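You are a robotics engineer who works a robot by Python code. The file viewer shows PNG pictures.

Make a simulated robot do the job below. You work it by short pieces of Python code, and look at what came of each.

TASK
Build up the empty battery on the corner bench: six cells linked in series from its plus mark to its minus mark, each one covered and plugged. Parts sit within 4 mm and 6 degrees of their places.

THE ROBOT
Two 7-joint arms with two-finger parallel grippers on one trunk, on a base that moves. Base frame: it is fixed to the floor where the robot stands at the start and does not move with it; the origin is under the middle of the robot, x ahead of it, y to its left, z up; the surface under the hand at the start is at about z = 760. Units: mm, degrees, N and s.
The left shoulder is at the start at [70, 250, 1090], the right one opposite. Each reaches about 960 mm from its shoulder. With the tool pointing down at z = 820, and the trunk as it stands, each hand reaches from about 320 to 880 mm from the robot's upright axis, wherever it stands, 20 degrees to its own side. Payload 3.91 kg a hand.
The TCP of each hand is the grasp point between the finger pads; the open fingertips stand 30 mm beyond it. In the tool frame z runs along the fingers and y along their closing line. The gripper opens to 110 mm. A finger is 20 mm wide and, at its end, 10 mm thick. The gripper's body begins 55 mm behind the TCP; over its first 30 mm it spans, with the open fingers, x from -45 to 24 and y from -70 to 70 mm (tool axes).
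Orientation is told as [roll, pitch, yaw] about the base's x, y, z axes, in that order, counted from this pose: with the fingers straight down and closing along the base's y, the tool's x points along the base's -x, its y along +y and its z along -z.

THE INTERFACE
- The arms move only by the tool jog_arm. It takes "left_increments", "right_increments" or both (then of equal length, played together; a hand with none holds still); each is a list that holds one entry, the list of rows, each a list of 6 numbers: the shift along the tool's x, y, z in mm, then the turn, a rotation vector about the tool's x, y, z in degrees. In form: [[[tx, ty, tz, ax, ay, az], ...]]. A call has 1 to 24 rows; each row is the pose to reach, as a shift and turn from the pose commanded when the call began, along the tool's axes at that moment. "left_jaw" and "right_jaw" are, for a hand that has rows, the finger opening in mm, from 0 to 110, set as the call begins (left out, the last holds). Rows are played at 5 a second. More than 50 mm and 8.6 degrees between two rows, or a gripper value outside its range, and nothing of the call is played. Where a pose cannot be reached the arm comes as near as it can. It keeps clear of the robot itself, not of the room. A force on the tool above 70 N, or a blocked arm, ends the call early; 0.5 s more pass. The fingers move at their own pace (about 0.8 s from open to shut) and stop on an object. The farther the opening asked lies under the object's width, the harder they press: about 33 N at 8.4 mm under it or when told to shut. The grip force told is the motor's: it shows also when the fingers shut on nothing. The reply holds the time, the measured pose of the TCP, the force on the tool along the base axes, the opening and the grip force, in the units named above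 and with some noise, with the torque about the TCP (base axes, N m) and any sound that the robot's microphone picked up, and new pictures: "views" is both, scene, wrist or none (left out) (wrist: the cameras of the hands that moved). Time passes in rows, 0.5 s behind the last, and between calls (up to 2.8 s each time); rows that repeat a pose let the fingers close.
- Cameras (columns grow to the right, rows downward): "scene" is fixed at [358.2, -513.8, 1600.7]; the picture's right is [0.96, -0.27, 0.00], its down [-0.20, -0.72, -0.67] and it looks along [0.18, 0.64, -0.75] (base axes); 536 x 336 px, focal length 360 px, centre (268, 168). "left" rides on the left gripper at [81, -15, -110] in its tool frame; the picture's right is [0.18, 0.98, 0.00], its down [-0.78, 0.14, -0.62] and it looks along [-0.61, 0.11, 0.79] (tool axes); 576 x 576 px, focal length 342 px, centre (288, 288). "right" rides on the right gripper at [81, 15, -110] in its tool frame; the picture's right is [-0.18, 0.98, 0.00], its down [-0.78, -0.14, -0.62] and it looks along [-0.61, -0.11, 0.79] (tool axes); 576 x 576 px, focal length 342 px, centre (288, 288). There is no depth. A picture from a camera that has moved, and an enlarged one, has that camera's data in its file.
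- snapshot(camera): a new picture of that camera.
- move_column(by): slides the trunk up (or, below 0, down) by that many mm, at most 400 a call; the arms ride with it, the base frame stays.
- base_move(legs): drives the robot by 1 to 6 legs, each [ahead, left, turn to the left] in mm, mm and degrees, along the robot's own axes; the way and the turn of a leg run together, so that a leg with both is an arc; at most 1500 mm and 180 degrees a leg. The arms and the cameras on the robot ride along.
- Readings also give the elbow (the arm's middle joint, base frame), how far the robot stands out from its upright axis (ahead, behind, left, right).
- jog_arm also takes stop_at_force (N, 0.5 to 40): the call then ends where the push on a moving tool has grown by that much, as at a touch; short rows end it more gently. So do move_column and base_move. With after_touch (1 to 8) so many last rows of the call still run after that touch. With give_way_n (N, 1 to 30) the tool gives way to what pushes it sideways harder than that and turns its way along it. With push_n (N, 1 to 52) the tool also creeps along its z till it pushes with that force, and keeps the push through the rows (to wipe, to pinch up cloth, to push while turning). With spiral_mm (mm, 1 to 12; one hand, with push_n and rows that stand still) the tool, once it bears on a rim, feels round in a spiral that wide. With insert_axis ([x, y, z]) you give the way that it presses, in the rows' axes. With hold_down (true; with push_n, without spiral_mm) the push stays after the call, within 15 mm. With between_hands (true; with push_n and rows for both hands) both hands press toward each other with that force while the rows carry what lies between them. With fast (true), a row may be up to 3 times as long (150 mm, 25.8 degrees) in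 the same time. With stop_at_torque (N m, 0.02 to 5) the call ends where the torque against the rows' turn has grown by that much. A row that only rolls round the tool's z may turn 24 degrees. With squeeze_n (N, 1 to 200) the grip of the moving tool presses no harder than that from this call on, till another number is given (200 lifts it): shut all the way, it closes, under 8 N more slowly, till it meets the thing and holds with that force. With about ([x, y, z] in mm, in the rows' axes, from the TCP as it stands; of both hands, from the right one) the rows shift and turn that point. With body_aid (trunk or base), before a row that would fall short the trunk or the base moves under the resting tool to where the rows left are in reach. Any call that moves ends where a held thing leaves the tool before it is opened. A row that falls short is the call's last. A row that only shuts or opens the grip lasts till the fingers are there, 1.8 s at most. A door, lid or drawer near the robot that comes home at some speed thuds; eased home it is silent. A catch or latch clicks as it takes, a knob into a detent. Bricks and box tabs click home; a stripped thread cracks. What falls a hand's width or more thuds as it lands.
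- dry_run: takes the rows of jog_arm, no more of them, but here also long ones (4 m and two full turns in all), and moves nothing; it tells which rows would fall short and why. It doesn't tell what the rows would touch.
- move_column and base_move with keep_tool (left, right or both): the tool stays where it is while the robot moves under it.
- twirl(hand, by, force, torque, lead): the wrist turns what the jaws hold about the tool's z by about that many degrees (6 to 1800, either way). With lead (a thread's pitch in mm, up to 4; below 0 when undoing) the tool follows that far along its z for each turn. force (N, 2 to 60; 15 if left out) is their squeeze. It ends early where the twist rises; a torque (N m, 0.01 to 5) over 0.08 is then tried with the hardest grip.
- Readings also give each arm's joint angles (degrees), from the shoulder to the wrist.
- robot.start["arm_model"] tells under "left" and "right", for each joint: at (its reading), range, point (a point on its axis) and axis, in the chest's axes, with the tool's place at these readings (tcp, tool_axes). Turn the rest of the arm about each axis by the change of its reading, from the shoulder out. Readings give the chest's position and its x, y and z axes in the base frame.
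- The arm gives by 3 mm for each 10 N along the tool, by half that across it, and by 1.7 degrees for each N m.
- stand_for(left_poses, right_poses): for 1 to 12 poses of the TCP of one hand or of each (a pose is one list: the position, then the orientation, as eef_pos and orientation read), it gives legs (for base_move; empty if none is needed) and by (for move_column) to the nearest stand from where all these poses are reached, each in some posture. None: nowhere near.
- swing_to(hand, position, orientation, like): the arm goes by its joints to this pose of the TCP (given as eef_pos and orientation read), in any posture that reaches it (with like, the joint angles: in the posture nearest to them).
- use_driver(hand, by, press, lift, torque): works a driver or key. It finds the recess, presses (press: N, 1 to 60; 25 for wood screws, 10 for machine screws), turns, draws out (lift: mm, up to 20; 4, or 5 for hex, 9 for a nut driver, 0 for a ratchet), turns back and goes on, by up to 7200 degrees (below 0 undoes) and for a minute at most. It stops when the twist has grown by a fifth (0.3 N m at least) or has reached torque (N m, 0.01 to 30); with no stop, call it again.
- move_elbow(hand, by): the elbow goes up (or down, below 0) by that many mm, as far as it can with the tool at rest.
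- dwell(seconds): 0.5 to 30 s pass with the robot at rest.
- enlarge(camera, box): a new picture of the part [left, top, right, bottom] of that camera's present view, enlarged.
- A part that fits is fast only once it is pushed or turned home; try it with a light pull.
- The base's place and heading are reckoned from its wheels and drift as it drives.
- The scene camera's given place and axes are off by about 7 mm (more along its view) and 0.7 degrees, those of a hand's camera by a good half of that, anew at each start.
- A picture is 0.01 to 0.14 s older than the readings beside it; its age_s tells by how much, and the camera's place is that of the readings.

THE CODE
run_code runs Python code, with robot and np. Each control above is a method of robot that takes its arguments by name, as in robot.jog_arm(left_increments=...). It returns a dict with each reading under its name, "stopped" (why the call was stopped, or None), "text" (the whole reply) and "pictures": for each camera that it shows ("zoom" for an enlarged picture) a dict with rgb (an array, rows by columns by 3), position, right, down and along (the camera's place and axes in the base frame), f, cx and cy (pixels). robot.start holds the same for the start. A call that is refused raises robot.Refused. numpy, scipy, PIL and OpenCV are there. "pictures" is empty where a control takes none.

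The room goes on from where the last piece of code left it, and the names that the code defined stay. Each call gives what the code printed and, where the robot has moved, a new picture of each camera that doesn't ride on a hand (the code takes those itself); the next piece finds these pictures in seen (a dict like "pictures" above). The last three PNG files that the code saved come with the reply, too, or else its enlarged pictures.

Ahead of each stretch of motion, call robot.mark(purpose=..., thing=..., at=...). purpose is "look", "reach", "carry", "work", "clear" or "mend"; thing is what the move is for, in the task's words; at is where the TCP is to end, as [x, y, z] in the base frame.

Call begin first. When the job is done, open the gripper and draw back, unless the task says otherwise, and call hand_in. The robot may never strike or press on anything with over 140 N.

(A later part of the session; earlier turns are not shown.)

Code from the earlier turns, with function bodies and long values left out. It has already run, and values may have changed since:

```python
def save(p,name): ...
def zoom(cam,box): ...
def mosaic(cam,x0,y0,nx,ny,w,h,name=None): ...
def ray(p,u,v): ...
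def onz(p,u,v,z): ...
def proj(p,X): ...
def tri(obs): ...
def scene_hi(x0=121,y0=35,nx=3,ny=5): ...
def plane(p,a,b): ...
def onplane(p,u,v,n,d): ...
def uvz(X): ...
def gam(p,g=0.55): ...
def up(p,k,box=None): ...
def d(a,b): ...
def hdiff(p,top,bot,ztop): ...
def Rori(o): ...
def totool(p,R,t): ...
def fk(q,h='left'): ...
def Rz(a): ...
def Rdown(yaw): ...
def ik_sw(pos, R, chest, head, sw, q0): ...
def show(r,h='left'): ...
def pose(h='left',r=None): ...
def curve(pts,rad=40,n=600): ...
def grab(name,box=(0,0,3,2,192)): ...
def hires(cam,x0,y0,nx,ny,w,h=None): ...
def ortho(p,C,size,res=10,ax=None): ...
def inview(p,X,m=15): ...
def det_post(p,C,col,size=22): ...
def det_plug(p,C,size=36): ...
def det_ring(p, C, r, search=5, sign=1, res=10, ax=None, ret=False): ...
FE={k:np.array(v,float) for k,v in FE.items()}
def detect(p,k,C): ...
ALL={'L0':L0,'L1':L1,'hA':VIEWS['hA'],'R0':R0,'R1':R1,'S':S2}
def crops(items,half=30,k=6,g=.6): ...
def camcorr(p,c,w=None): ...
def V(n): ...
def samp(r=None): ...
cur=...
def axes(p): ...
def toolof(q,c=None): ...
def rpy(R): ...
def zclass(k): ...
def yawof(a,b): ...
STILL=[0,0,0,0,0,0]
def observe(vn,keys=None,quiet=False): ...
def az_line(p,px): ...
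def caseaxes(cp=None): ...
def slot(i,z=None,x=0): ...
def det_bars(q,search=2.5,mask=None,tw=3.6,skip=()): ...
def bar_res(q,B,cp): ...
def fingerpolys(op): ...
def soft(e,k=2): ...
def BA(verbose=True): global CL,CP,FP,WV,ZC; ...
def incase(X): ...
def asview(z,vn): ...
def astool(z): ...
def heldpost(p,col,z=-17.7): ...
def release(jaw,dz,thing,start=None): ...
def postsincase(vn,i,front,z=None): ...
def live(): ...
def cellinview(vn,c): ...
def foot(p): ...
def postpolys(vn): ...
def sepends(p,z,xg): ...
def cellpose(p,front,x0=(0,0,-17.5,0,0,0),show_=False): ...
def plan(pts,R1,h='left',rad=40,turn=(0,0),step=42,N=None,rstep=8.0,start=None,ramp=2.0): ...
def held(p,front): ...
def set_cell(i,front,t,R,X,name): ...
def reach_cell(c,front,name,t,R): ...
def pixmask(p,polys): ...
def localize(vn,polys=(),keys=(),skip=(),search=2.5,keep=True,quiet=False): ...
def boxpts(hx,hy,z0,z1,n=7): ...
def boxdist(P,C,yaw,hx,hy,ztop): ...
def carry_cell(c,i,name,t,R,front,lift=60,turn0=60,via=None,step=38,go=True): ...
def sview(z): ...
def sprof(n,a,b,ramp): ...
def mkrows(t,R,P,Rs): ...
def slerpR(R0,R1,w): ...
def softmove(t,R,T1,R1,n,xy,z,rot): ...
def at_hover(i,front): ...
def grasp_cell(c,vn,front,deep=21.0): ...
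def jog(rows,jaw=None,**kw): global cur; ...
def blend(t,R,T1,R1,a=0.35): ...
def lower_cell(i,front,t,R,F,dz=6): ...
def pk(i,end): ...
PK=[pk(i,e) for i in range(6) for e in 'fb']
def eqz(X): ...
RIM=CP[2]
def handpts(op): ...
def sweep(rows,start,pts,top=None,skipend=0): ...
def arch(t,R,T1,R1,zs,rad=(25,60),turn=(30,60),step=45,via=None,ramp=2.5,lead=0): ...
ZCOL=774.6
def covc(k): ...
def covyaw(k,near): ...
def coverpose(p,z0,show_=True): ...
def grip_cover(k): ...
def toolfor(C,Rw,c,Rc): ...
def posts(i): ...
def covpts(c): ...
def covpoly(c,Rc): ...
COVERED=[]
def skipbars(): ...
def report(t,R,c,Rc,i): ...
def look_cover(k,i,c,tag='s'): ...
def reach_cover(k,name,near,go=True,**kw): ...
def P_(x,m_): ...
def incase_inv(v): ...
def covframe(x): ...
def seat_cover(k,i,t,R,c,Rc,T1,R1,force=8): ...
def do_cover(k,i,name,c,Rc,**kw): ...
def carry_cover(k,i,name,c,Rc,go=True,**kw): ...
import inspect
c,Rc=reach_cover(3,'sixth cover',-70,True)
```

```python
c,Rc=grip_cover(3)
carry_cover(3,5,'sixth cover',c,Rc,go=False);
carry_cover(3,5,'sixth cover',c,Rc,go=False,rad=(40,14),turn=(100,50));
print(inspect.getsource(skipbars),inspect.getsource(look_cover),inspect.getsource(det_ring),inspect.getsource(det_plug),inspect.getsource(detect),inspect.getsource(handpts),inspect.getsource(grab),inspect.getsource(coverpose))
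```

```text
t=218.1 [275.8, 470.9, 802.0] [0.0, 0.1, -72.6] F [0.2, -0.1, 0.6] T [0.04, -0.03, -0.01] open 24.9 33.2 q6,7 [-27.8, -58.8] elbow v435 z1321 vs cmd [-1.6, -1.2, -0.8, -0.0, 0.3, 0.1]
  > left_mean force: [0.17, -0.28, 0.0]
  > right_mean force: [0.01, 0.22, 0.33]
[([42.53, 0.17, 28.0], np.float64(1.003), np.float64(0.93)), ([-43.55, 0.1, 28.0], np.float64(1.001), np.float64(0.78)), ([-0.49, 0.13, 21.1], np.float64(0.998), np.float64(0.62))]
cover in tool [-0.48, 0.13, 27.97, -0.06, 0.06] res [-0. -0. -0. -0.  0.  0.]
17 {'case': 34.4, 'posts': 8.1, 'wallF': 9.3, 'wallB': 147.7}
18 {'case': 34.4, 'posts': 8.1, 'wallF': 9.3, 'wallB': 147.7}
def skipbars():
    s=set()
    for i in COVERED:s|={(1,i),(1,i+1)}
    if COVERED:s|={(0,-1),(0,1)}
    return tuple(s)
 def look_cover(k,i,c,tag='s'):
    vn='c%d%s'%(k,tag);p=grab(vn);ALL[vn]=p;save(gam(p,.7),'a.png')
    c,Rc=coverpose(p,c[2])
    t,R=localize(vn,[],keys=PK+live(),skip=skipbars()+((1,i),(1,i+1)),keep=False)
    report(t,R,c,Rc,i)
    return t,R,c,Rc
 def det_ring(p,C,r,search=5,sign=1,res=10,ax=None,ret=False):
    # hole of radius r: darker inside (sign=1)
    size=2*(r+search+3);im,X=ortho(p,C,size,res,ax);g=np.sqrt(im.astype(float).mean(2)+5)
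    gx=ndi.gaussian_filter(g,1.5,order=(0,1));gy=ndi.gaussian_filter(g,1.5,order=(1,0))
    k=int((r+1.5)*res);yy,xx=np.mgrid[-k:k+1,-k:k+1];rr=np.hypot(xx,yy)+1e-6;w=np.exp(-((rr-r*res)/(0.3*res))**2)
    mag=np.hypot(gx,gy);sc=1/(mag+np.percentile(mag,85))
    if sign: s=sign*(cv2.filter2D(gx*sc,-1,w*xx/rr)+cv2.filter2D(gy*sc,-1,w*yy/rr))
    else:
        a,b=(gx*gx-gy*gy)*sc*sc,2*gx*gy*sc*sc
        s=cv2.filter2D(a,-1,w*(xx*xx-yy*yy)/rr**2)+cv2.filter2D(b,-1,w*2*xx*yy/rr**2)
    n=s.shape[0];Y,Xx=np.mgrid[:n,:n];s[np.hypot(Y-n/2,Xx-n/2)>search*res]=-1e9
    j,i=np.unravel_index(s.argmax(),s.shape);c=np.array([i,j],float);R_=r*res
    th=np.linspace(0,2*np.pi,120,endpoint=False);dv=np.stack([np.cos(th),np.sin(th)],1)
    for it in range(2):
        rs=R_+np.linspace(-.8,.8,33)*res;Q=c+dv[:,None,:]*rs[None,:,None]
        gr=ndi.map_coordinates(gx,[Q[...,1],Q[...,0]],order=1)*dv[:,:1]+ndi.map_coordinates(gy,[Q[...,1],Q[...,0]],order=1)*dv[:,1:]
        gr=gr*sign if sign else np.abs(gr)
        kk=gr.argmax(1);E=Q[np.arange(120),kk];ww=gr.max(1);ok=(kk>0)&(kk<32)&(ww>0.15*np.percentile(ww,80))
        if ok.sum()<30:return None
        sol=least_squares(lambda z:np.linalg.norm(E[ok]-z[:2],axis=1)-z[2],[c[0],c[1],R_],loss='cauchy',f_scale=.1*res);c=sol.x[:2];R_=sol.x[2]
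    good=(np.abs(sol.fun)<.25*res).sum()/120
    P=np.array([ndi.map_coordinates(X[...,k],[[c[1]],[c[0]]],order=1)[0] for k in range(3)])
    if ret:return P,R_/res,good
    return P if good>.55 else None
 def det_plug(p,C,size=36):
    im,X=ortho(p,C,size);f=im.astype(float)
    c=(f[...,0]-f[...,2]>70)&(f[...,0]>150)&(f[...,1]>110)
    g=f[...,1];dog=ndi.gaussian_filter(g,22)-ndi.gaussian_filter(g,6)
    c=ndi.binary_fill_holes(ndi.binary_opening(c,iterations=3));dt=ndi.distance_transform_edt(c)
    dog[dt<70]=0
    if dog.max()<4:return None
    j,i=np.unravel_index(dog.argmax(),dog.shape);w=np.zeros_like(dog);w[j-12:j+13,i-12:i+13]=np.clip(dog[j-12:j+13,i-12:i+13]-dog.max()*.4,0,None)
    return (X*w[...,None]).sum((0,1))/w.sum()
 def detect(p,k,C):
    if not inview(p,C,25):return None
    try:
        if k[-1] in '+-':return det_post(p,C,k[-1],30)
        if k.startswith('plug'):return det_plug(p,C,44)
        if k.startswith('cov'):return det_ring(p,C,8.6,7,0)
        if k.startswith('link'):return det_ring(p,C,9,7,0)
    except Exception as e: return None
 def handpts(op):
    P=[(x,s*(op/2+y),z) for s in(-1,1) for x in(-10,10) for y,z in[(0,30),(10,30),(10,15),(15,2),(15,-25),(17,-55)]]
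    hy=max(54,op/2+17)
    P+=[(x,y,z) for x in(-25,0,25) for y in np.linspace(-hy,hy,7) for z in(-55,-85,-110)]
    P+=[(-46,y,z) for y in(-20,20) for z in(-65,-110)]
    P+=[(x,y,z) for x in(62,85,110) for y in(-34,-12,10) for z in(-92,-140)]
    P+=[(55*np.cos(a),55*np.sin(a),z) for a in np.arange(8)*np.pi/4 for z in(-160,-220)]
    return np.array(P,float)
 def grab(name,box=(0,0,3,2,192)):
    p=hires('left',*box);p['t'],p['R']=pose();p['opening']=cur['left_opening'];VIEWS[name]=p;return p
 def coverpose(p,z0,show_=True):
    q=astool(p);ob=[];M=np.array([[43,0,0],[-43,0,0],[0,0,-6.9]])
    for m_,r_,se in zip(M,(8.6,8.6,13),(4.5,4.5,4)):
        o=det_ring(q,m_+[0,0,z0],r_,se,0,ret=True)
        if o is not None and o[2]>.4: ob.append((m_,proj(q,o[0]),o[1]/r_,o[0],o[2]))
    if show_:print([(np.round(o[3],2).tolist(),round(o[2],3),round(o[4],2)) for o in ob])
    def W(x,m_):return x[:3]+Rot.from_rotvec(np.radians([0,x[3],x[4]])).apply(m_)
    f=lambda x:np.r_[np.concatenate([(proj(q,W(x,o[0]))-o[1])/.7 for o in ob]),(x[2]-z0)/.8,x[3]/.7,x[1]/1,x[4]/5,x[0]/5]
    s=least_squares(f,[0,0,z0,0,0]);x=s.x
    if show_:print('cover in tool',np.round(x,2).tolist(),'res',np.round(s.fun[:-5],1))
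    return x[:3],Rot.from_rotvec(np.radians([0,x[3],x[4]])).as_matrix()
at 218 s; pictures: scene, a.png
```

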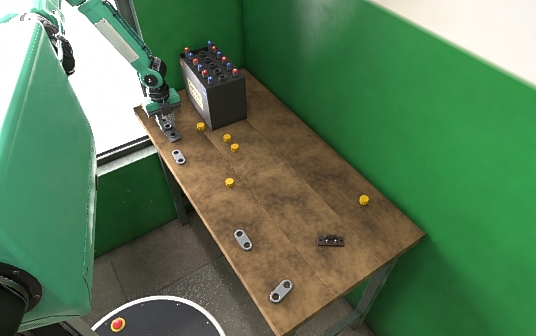

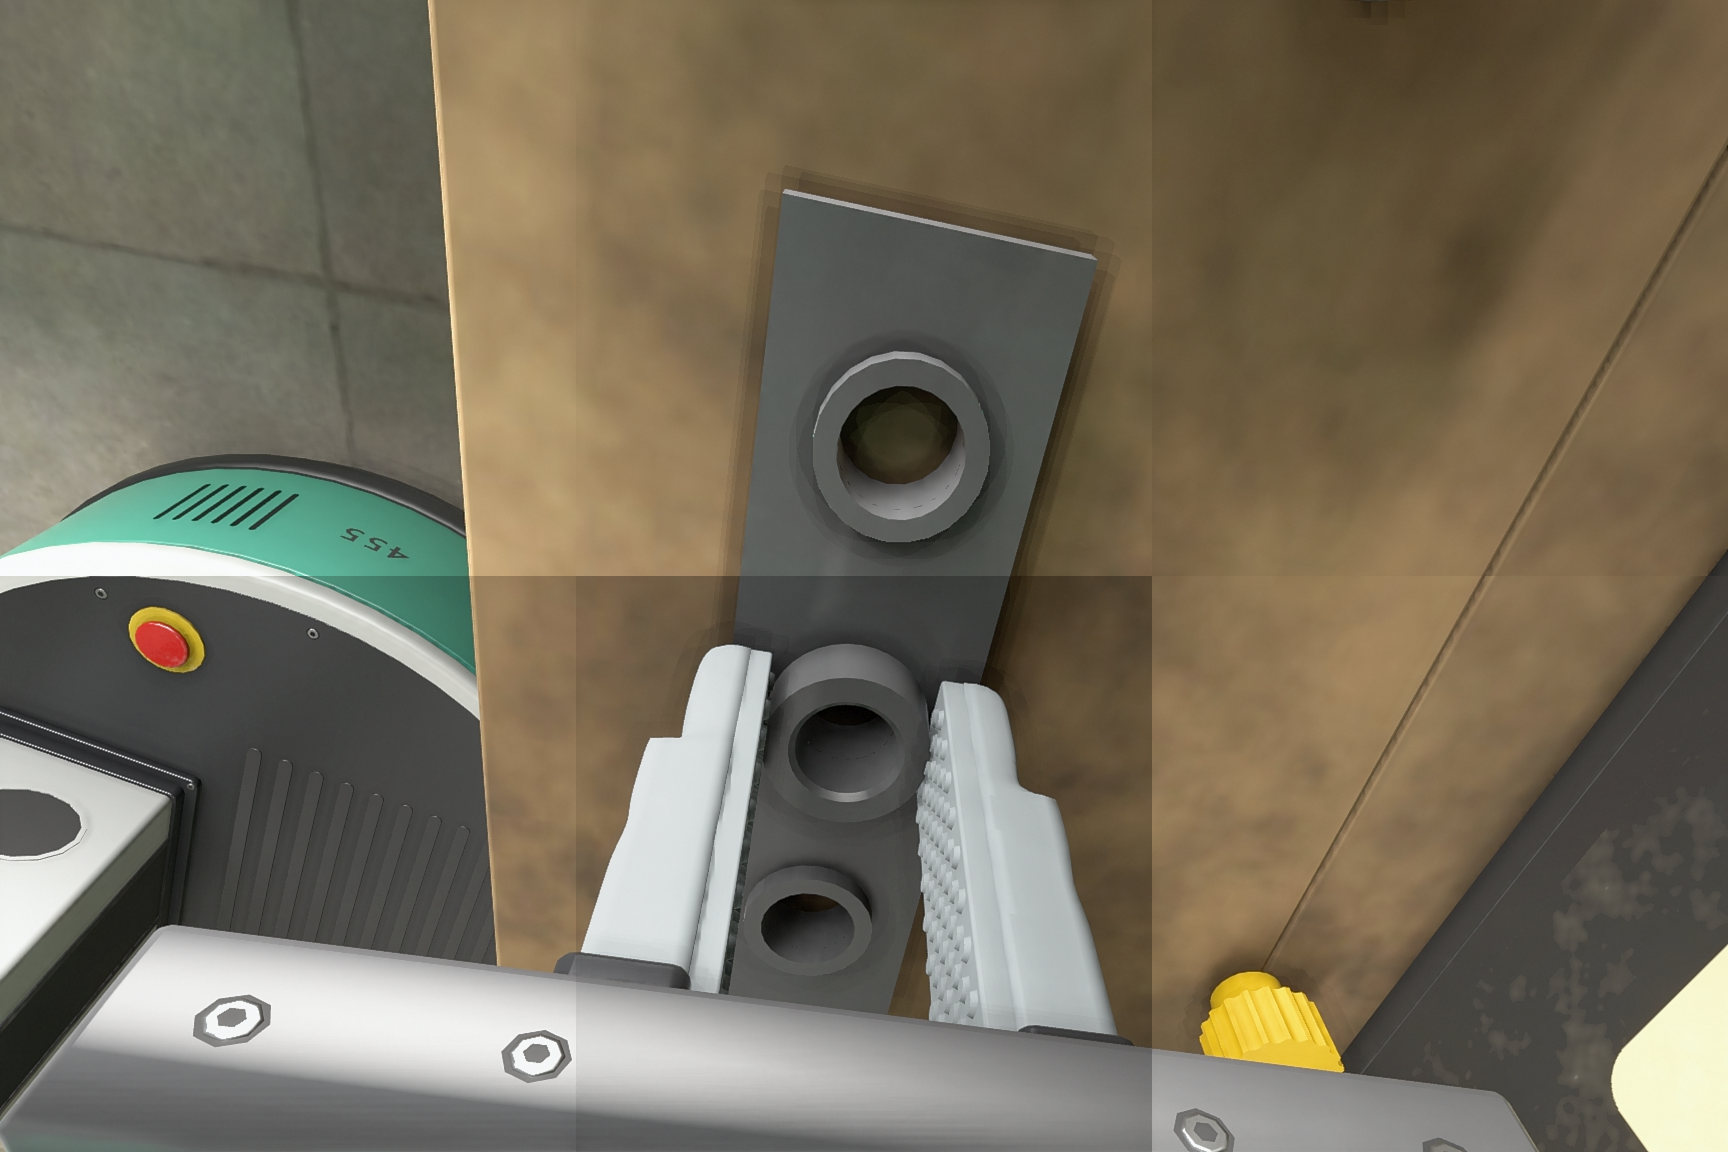

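```python
t,R,c,Rc=do_cover(3,5,'sixth cover',c,Rc)
```

```text
17 {'case': 34.4, 'posts': 8.1, 'wallF': 9.3, 'wallB': 147.7}
t=219.7 [276.6, 471.5, 919.4] [0.2, 0.1, -57.0] F [-1.5, -0.7, 0.9] T [-0.02, 0.01, -0.03] open 0.0 25.7 q6,7 [-35.2, -52.2] elbow v427 z1412 vs cmd [0.0, 0.0, 0.0, 0.0, 0.0, 0.0]
  > stopped in row 6 (left hand): the held thing left the tool; the commanded pose is now the measured one
Traceback (most recent call last):
  File "code75", line 1, in <module>
    t,R,c,Rc=do_cover(3,5,'sixth cover',c,Rc)
             ~~~~~~~~^^^^^^^^^^^^^^^^^^^^^^^^
  File "code68", line 19, in do_cover
    t,R,c,Rc,T1,R1=carry_cover(k,i,name,c,Rc,**kw)
                   ~~~~~~~~~~~^^^^^^^^^^^^^^^^^^^^
  File "code70", line 16, in carry_cover
    r=jog(rows);assert not r['stopped']
                       ^^^^^^^^^^^^^^^^
AssertionError
at 220 s; pictures: scene
```

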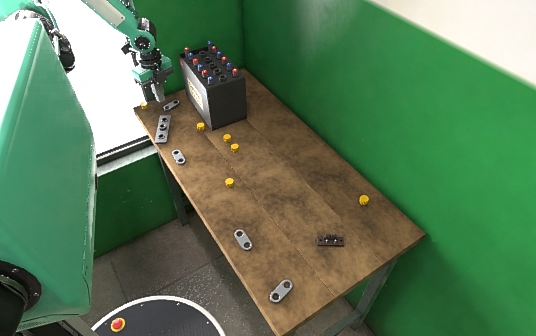

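```python
print(cur['text'])
p=grab('m1',(0,0,3,3,192));ALL['m1']=p;save(gam(p,.8),'a.png')
z=robot.enlarge(camera='scene',box=[125,90,215,170])['pictures']['zoom'];save(z,'b.png') if False else None
from PIL import Image
Image.fromarray(z['rgb']).resize((z['rgb'].shape[1]*2,z['rgb'].shape[0]*2),Image.LANCZOS).save('b.png')
```

```text
time: 219.7
left_eef_pos: [276.6, 471.5, 919.4]
left_orientation: [0.2, 0.1, -57.0]
left_force: [-1.5, -0.7, 0.9]
left_torque: [-0.02, 0.01, -0.03]
left_opening: 0.0
left_gripper_force: 25.7
left_joint angles: [27.7, 112.6, -81.4, 115.1, 89.2, -35.2, -52.2]
left_elbow: [56.4, 466.8, 1412.2]
right_eef_pos: [420.6, -579.7, 1131.5]
right_orientation: [0.0, 0.1, -29.9]
right_force: [0.7, 0.2, -0.6]
right_torque: [0.02, 0.01, -0.01]
right_opening: 110.1
right_gripper_force: 0.1
right_joint angles: [93.5, 92.1, -87.4, 132.8, -85.9, 94.3, -109.0]
right_elbow: [125.7, -807.0, 1292.1]
left joints allow a turn about the tool's z of: [120.0, -220.0]
trunk travel left (down, up): [-725.0, 215.0]
robot x, y, heading: [49.4, -155.6, 0.0]
stands out: [425.0, 290.0, 716.0, 722.0]
chest position: [51.4, -156.8, 1289.9]
chest axes: [[1.0, 0.0029, -0.002], [-0.0029, 1.0, -0.0012], [0.002, 0.0013, 1.0]]
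stopped in row 6 (left hand): the held thing left the tool; the commanded pose is now the measured one
at 220 s; pictures: a.png, b.png
```

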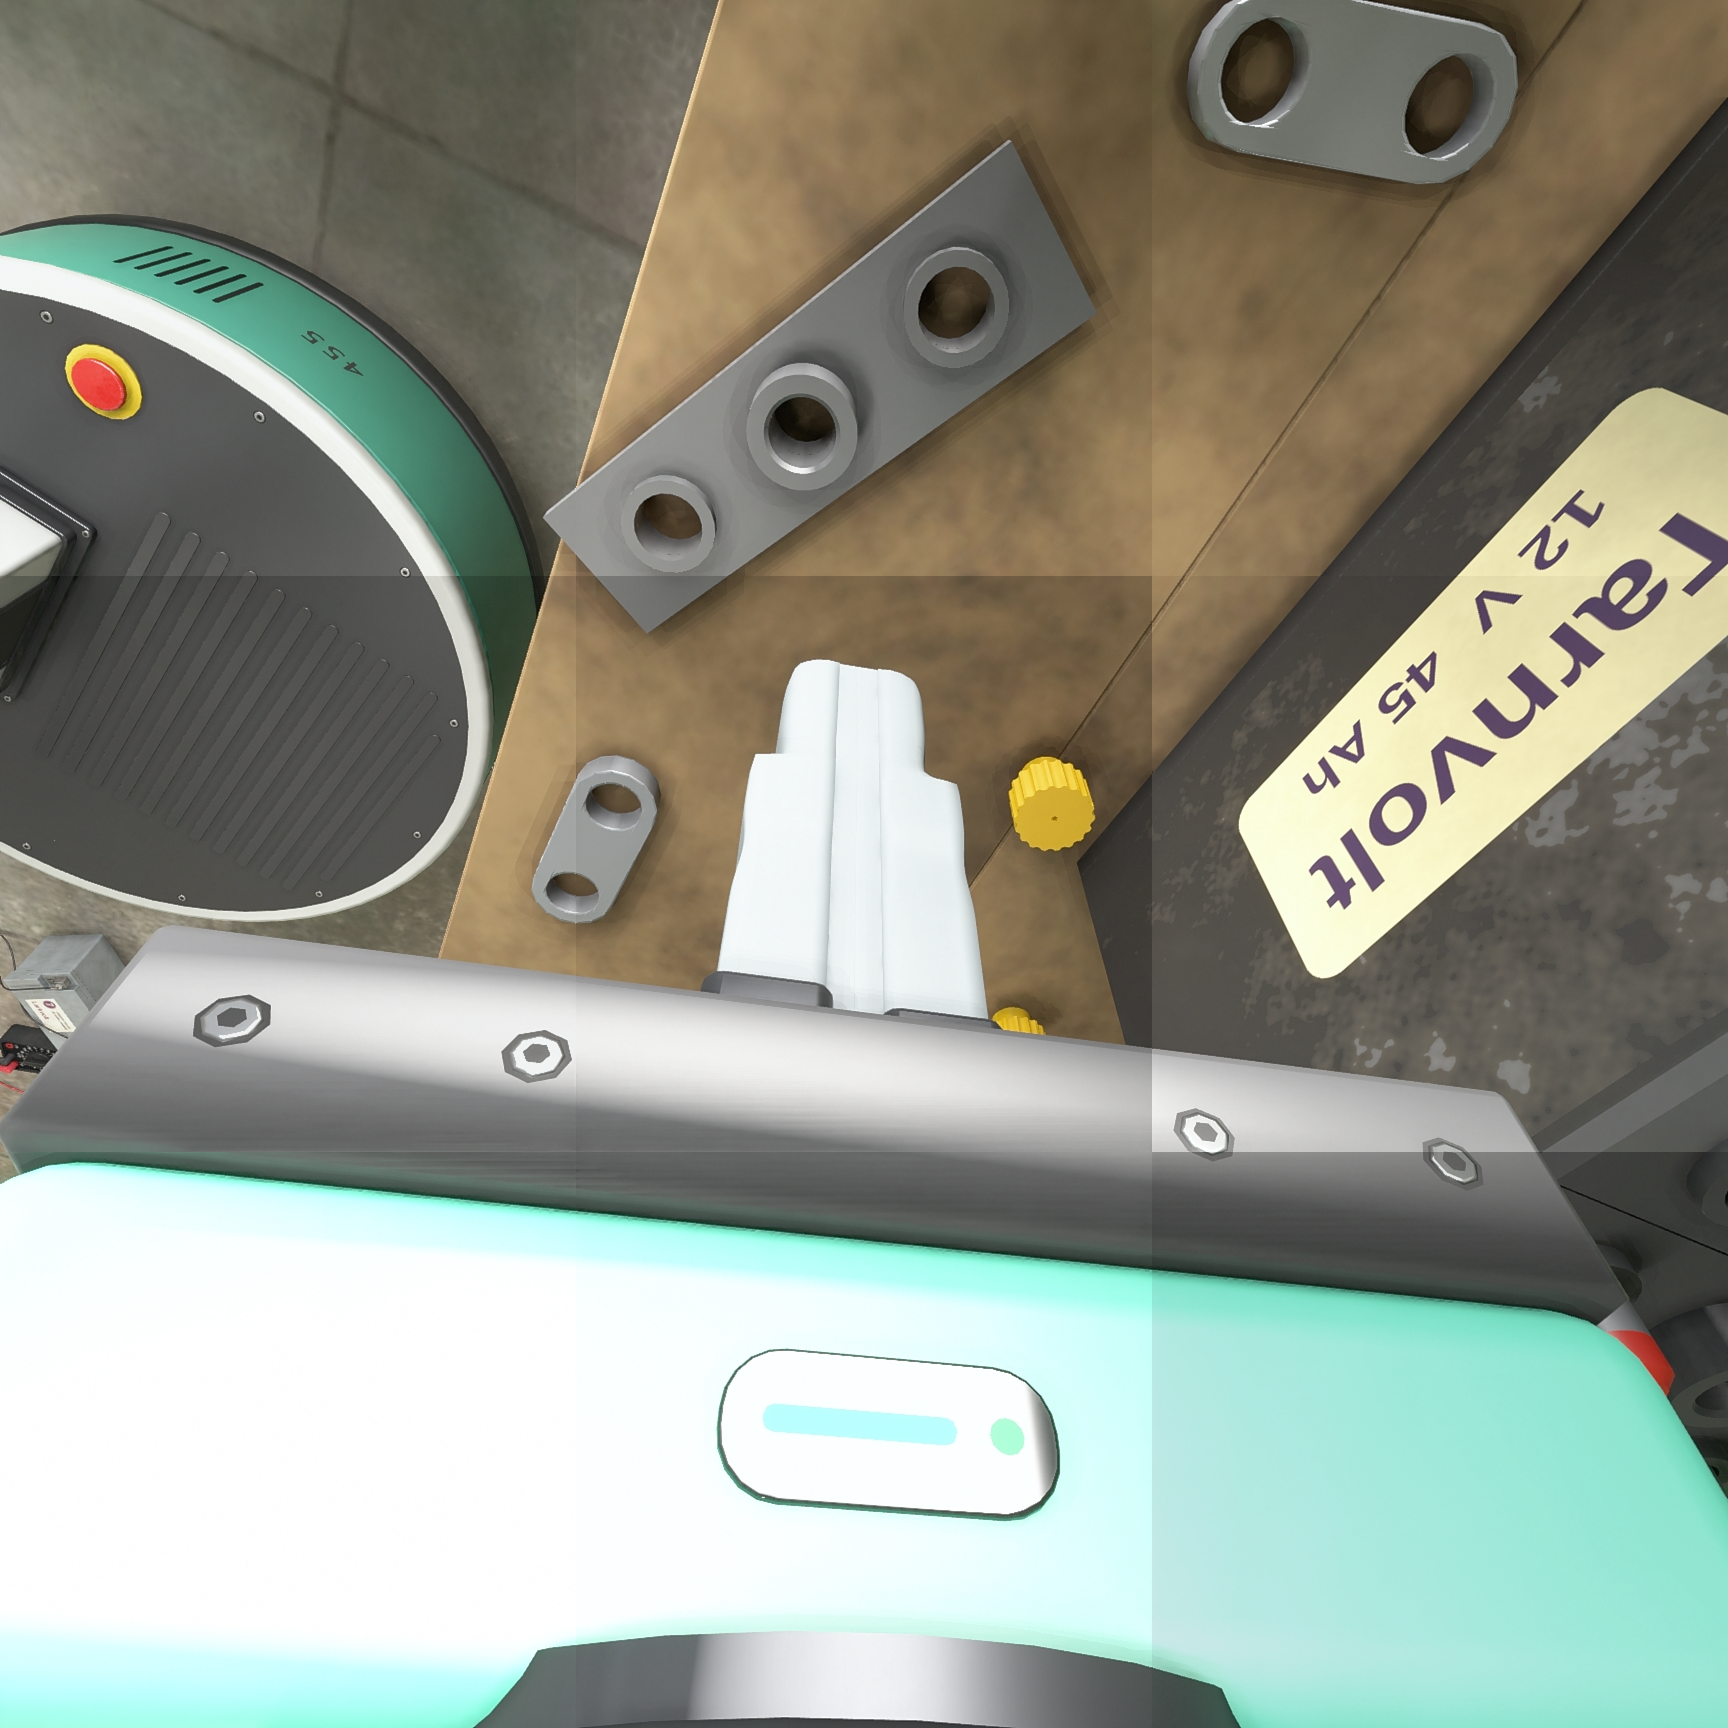

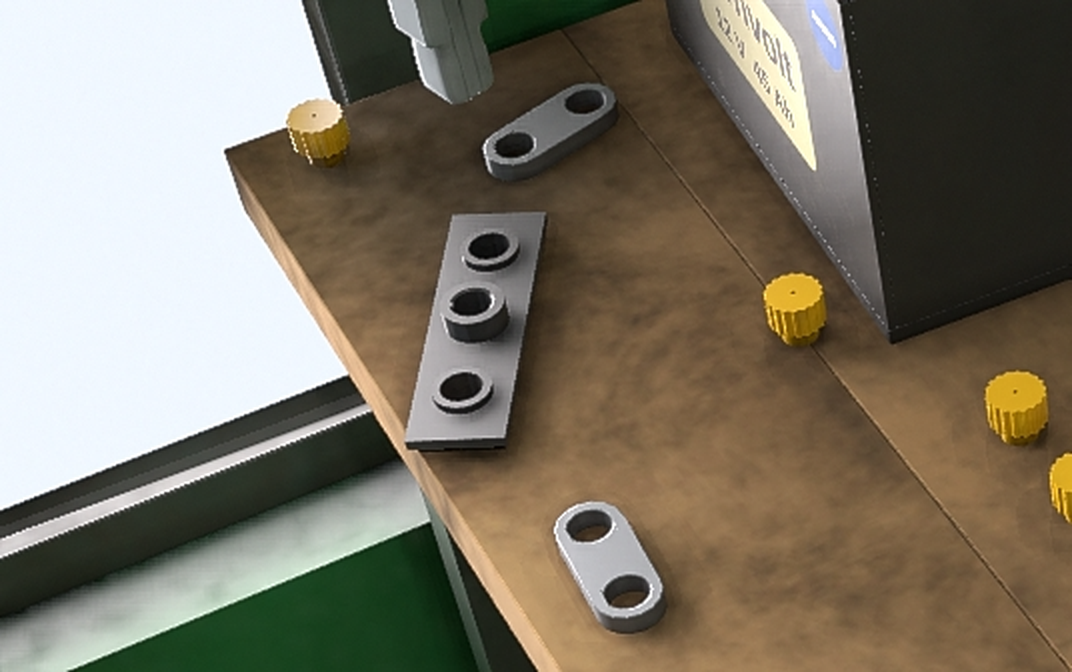

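```python
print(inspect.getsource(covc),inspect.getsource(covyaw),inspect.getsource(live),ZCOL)
print({k:np.round(v,1).tolist() for k,v in FE.items() if k.startswith(('link','plug'))})
t,R=localize('m1',[],keys=[k for k in live()],skip='all',keep=False)
q=V('m1')
for nm,px in (('a',(956,303)),('b',(668,521))):
    X=onz(q,px,ZCOL);o=det_ring(q,X,8.6,5,0,ret=True);print(nm,X,o)
    globals()['X'+nm]=o[0]
print(np.linalg.norm(Xa-Xb),yawof(Xa,Xb),(Xa+Xb)/2)
print(det_ring(q,(Xa+Xb)/2+[0,0,6.9],13,4,0,ret=True))
for k in ('link1a','link1b','link2a','link2b'):
    if inview(q,FE[k],5): print(k,FE[k],det_ring(q,FE[k],9,5,0,ret=True))
```

```text
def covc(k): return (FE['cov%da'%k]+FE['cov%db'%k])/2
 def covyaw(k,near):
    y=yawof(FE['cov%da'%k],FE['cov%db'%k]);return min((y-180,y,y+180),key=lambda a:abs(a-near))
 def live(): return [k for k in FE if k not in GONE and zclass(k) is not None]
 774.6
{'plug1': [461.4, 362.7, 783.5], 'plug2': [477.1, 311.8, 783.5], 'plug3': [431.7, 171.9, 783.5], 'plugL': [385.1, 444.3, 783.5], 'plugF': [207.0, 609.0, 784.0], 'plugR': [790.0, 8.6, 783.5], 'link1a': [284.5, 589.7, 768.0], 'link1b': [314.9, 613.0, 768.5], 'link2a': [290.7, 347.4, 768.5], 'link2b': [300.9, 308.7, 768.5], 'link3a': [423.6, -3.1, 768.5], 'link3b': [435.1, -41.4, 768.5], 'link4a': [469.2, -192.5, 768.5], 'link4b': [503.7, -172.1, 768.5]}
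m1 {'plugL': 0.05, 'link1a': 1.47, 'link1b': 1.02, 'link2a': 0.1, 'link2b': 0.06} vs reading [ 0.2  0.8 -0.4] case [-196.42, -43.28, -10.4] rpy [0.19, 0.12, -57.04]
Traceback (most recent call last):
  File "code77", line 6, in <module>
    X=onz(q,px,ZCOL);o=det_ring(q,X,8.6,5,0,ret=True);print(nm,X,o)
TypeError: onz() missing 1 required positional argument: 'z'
at 220 s; pictures: none, as the robot has not moved
```

```python
for nm,px in (('a',(956,303)),('b',(668,521))):
    X=onz(q,*px,ZCOL);o=det_ring(q,X,8.6,5,0,ret=True);print(nm,X,o)
    globals()['X'+nm]=o[0]
print(np.linalg.norm(Xa-Xb),yawof(Xa,Xb),(Xa+Xb)/2)
print(det_ring(q,(Xa+Xb)/2+[0,0,6.9],13,4,0,ret=True))
for k in ('link1a','link1b','link2a','link2b'):
    if inview(q,FE[k],5): print(k,FE[k],det_ring(q,FE[k],9,5,0,ret=True))
```

```text
a [266.2 518.1 774.6] (array([267.5, 517.1, 774.6]), np.float64(8.604272864557576), np.float64(0.875))
b [248.6 434.4 774.6] (array([249.7, 433. , 774.6]), np.float64(8.582857625828225), np.float64(0.7083333333333334))
85.97340998511733 -101.92236173126913 [258.6 475.1 774.6]
(array([258.6, 475. , 781.5]), np.float64(12.96425908395399), np.float64(0.95))
link1a [284.5 589.7 768. ] (array([283.1, 589.8, 768. ]), np.float64(8.70687171800936), np.float64(0.725))
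link1b [314.9 613.  768.5] (array([315.6, 612.6, 768.5]), np.float64(8.644441239634721), np.float64(0.8583333333333333))
link2a [290.7 347.4 768.5] (array([290.8, 347.4, 768.5]), np.float64(8.661028173816094), np.float64(0.7333333333333333))
link2b [300.9 308.7 768.5] (array([300.9, 308.7, 768.5]), np.float64(8.64063079327741), np.float64(0.725))
at 220 s; pictures: none, as the robot has not moved
```

```python
FE['cov3a'],FE['cov3b']=Xa,Xb
t,R=localize('m1',[],keys=['plugL','link2a','link2b'],skip='all',keep=False)
T1=np.r_[covc(3)[:2],ZCOL+28.2];R1=Rdown(covyaw(3,-100))
rows=plan([np.r_[T1[:2],860],T1],R1,start=(t,R),rad=40,turn=(0,30),step=30,ramp=2)
rows=rows[:-1]+[(np.array(rows[-1])*.75+np.array(rows[-2])*.25).tolist(),rows[-1]]
print(len(rows),sweep(rows,(t,R),handpts(37)))
robot.mark(purpose='mend',thing='sixth cover, slipped from the fingers',at=T1.round().tolist())
r=jog(rows,jaw=37)
p=grab('c3p2');ALL['c3p2']=p;save(gam(p,.8),'b.png')
c,Rc=coverpose(p,27.8)
```

```text
m1 {'plugL': 0.05, 'link2a': 0.09, 'link2b': 0.08} vs reading [ 0.2  0.7 -0.5] case [-196.46, -43.35, -10.5] rpy [0.19, 0.11, -57.02]
10 {'case': 80.1, 'posts': 87.4, 'wallF': 88.6, 'wallB': 364.4}
t=221.9 [256.8, 474.4, 803.0] [0.2, -0.1, -101.7] F [-0.7, 0.6, 0.0] T [0.0, 0.03, 0.0] open 36.8 0.0 q6,7 [-24.5, -88.6] elbow v434 z1331 vs cmd [-1.6, 0.1, -0.3, -0.1, -0.2, 0.2]
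[([44.01, 0.76, 27.8], np.float64(0.992), np.float64(0.93)), ([-41.05, 0.5, 27.8], np.float64(0.988), np.float64(0.68)), ([1.51, 0.67, 20.9], np.float64(0.985), np.float64(0.6))]
cover in tool [0.81, 0.74, 28.88, 0.28, 0.15] res [ 0.2 -0.4  0.1  0.  -0.4  0.6]
at 222 s; pictures: scene, b.png
```

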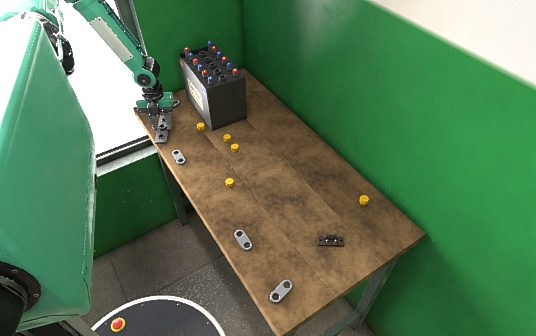

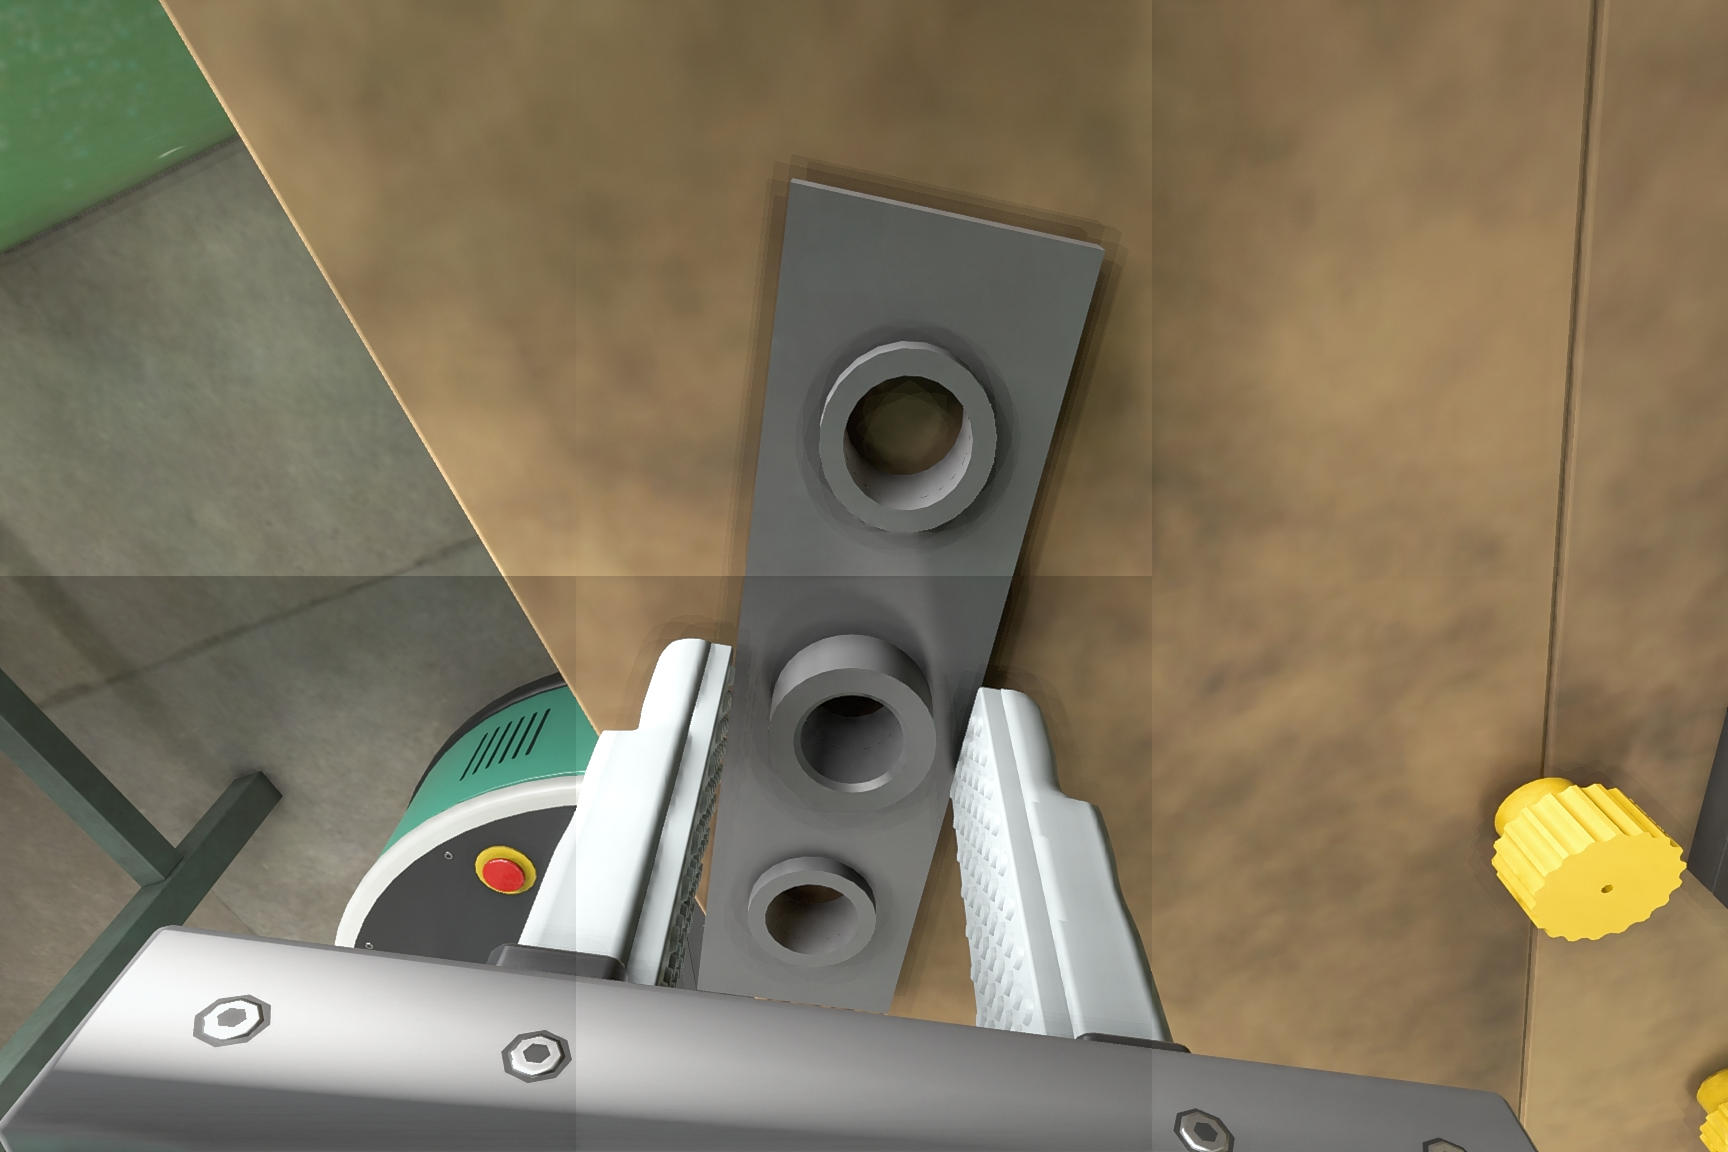

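```python
r=jog([[0.7,0.6,2.0,0,0,0]]*2)
r=jog([STILL]*3,jaw=0)
p=grab('c3g2');ALL['c3g2']=p;save(gam(p,.8),'a.png')
c,Rc=coverpose(p,27.2)
rows=carry_cover(3,5,'sixth cover',c,Rc,go=False,rad=(50,14),turn=(70,40),ramp=4)
print(np.round(rows,1))
```

```text
t=222.8 [258.1, 475.9, 800.7] [0.2, -0.1, -101.7] F [0.3, 0.2, -0.1] T [-0.01, -0.02, -0.01] open 36.8 0.0 q6,7 [-24.5, -88.7] elbow v435 z1333 vs cmd [-1.1, 1.0, -0.6, -0.1, -0.2, 0.2]
t=223.7 [258.4, 476.0, 800.7] [0.2, -0.1, -101.7] F [-0.5, -0.9, 0.3] T [0.02, 0.03, 0.0] open 24.9 33.1 q6,7 [-24.6, -88.9] elbow v434 z1328 vs cmd [-0.8, 1.1, -0.6, -0.1, -0.2, 0.2]
  > left_mean force: [0.05, 0.11, 0.07]
  > right_mean force: [0.2, -0.07, -0.14]
[([42.44, 0.33, 27.2], np.float64(1.007), np.float64(0.94)), ([-43.77, 0.04, 27.2], np.float64(1.002), np.float64(0.68)), ([-0.74, 0.2, 20.3], np.float64(1.001), np.float64(0.56))]
cover in tool [-0.45, 0.16, 26.81, 0.04, 0.19] res [-0.   0.2  0.   0.1 -0.  -0.3]
23 {'case': 34.5, 'posts': 8.2, 'wallF': 9.4, 'wallB': 147.8}
[[  -0.     0.    -5.4   -0.     0.    -0. ]
 [  -0.     0.1  -21.4   -0.     0.    -0. ]
 [  -0.1    0.2  -48.    -0.     0.    -0. ]
 [  -0.1    0.3  -81.3   -0.     0.    -2.7]
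 [  -0.2    0.4 -109.2   -0.     0.   -10.3]
 [  -0.2    0.5 -133.9   -0.     0.   -17.9]
 [  -0.3    0.5 -156.7   -0.     0.1  -25.4]
 [   0.1    0.8 -178.2   -0.     0.1  -33. ]
 [   4.7    3.8 -198.1   -0.     0.1  -40.6]
 [  16.4   11.  -212.6   -0.     0.1  -48.1]
 [  32.5   20.7 -218.8   -0.     0.1  -55.7]
 [  49.4   31.1 -219.5   -0.     0.1  -63.2]
 [  66.5   41.4 -219.5   -0.     0.1  -70.8]
 [  83.9   52.  -219.5   -0.     0.2  -78.4]
 [ 101.8   62.9 -219.5   -0.     0.2  -85.9]
 [ 120.5   74.2 -219.5   -0.     0.2  -93.5]
 [ 140.4   86.3 -219.5   -0.     0.2 -101.1]
 [ 162.2   99.6 -219.5   -0.     0.2 -108.6]
 [ 183.8  112.7 -219.5   -0.     0.2 -115.2]
 [ 204.8  125.5 -219.4   -0.     0.2 -116.6]
 [ 215.   131.6 -210.7   -0.     0.2 -116.6]
 [ 215.5  131.9 -205.5   -0.     0.2 -116.6]
 [ 215.5  131.9 -205.5   -0.     0.2 -116.6]]
at 224 s; pictures: scene, a.png
```

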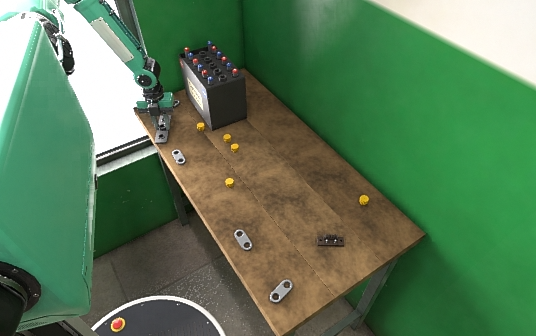

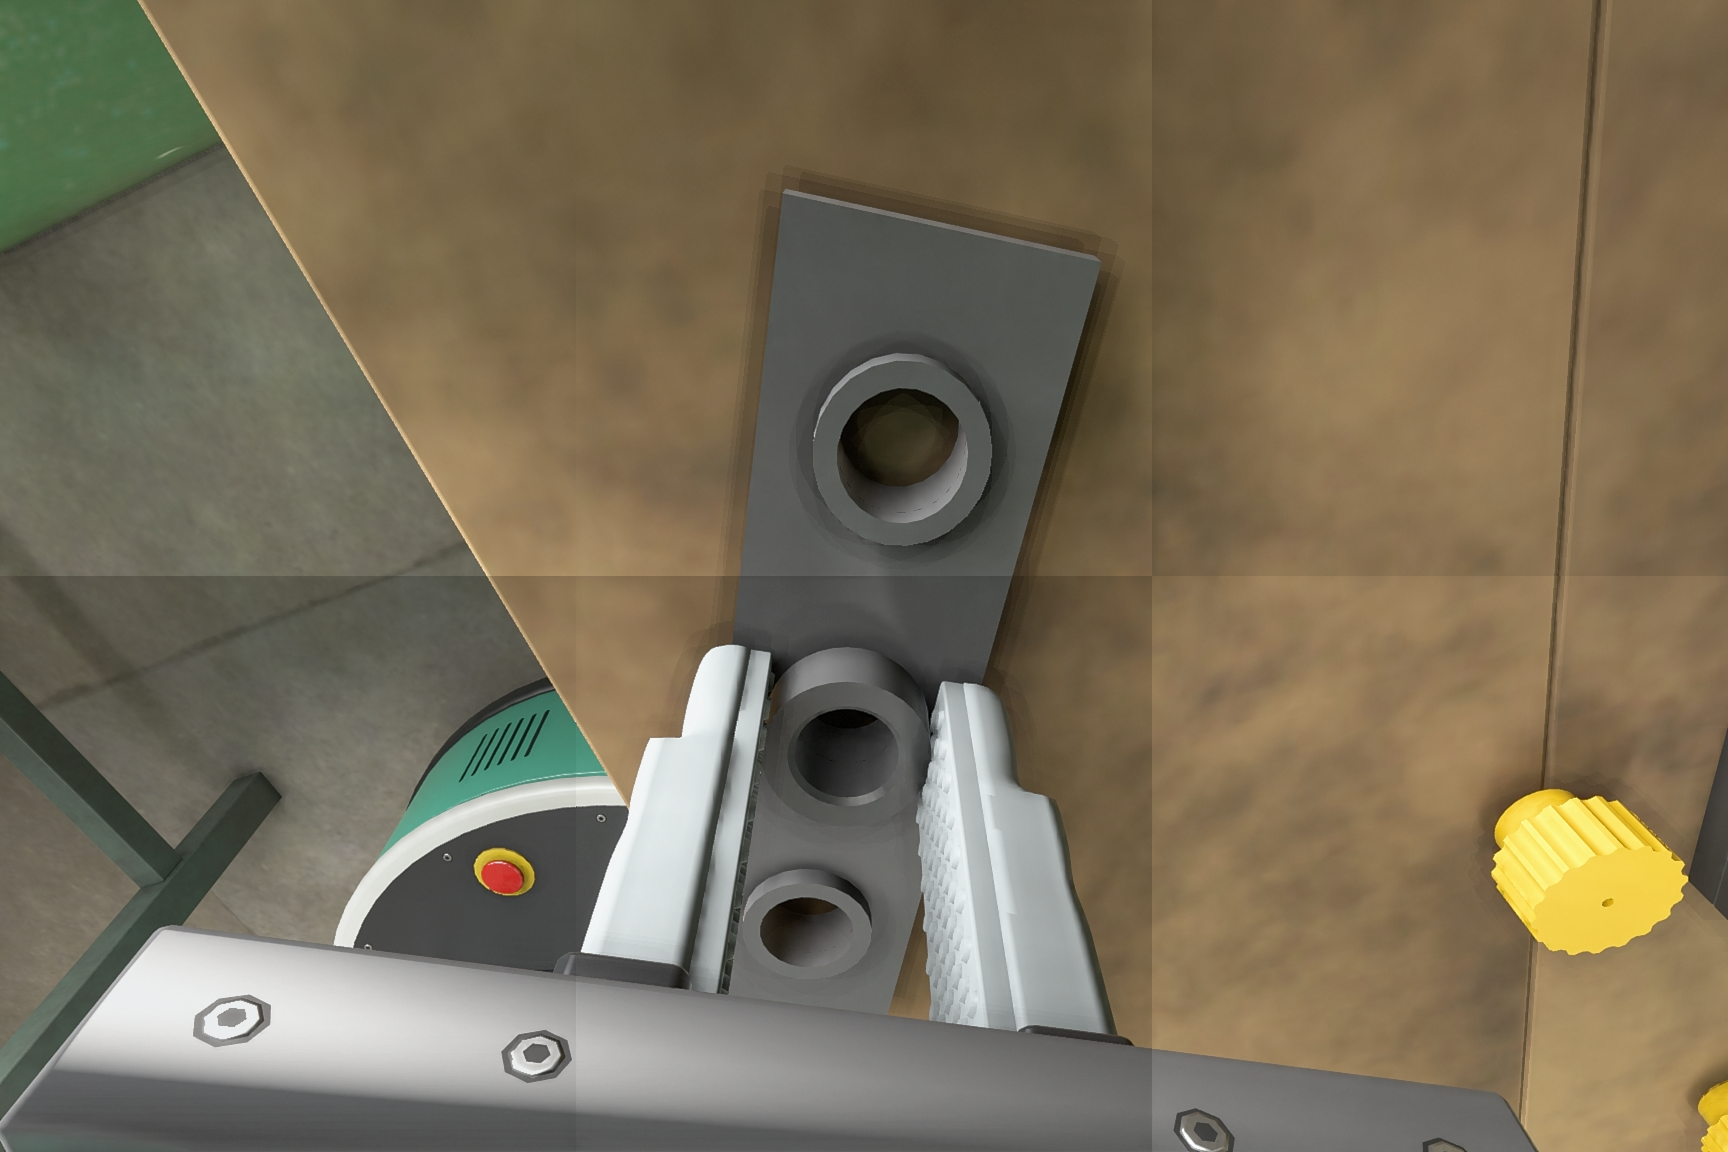

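```python
t,R=pose();a,b=posts(5);C=(a+b)/2;C[2]=RIM+50
T1,R1=toolfor(C,Rdown(yawof(a,b)),c,Rc)
zs=T1[2]+14
rows=plan([t+[0,0,16],[300,490,900],[310,505,zs],np.r_[T1[:2],zs],T1],R1,start=(t,R),rad=[10,50,45,14],turn=(75,40),step=42,ramp=3.5)
rows.append(rows[-1]) if len(rows)<24 else None
sw=sweep(rows,(t,R),np.vstack([handpts(26),covpts(c)]));print(len(rows),sw)
print(np.round([t+R@np.array(x[:3]) for x in rows[:8]]))
assert min(sw.values())>4
robot.mark(purpose='carry',thing='sixth cover onto its cell',at=slot(5,RIM+36).round().tolist())
r=jog(rows);assert not r['stopped']
vn='c3h';p=grab(vn);ALL[vn]=p;save(gam(p,.7),'a.png')
c,Rc=coverpose(p,c[2])
t,R=localize(vn,[covpoly(c,Rc)],keys=PK+live(),skip=skipbars(),keep=False)
report(t,R,c,Rc,5)
```

```text
22 {'case': 34.5, 'posts': 8.2, 'wallF': 9.4, 'wallB': 147.8}
[[258. 476. 807.]
 [262. 477. 824.]
 [275. 482. 850.]
 [289. 487. 881.]
 [297. 490. 905.]
 [301. 493. 926.]
 [304. 496. 946.]
 [305. 498. 965.]]
t=228.3 [430.0, 658.8, 1006.2] [0.2, 0.1, 14.4] F [-0.1, -0.3, -1.1] T [-0.02, -0.02, -0.02] open 24.9 32.8 q6,7 [-70.3, -10.6] elbow v430 z1318 vs cmd [-2.7, 0.3, -0.6, 0.0, 0.0, -0.3]
[([42.61, 0.27, 26.81], np.float64(1.003), np.float64(0.89)), ([-43.33, -0.04, 26.81], np.float64(0.999), np.float64(0.83)), ([-0.43, 0.17, 19.91], np.float64(0.999), np.float64(0.73))]
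cover in tool [-0.35, 0.13, 26.73, 0.11, 0.19] res [ 0.1  0.1  0.2  0.1 -0.3 -0.2]
c3h {'p2f-': 0.09, 'p2b+': 0.12, 'p3f+': 0.02, 'p3b-': 0.09, 'p4f-': 0.09} vs reading [0.8 1.2 1. ] case [0.45, 98.76, 77.8] rpy [0.2, 0.11, 14.49]
holes vs posts [[-0.28, -0.38, 25.01], [-0.22, -1.02, 24.67]] cover vs slot [0.75, -0.92, 51.06] rpy [0.2, 0.22, 14.3]
at 228 s; pictures: scene, a.png
```

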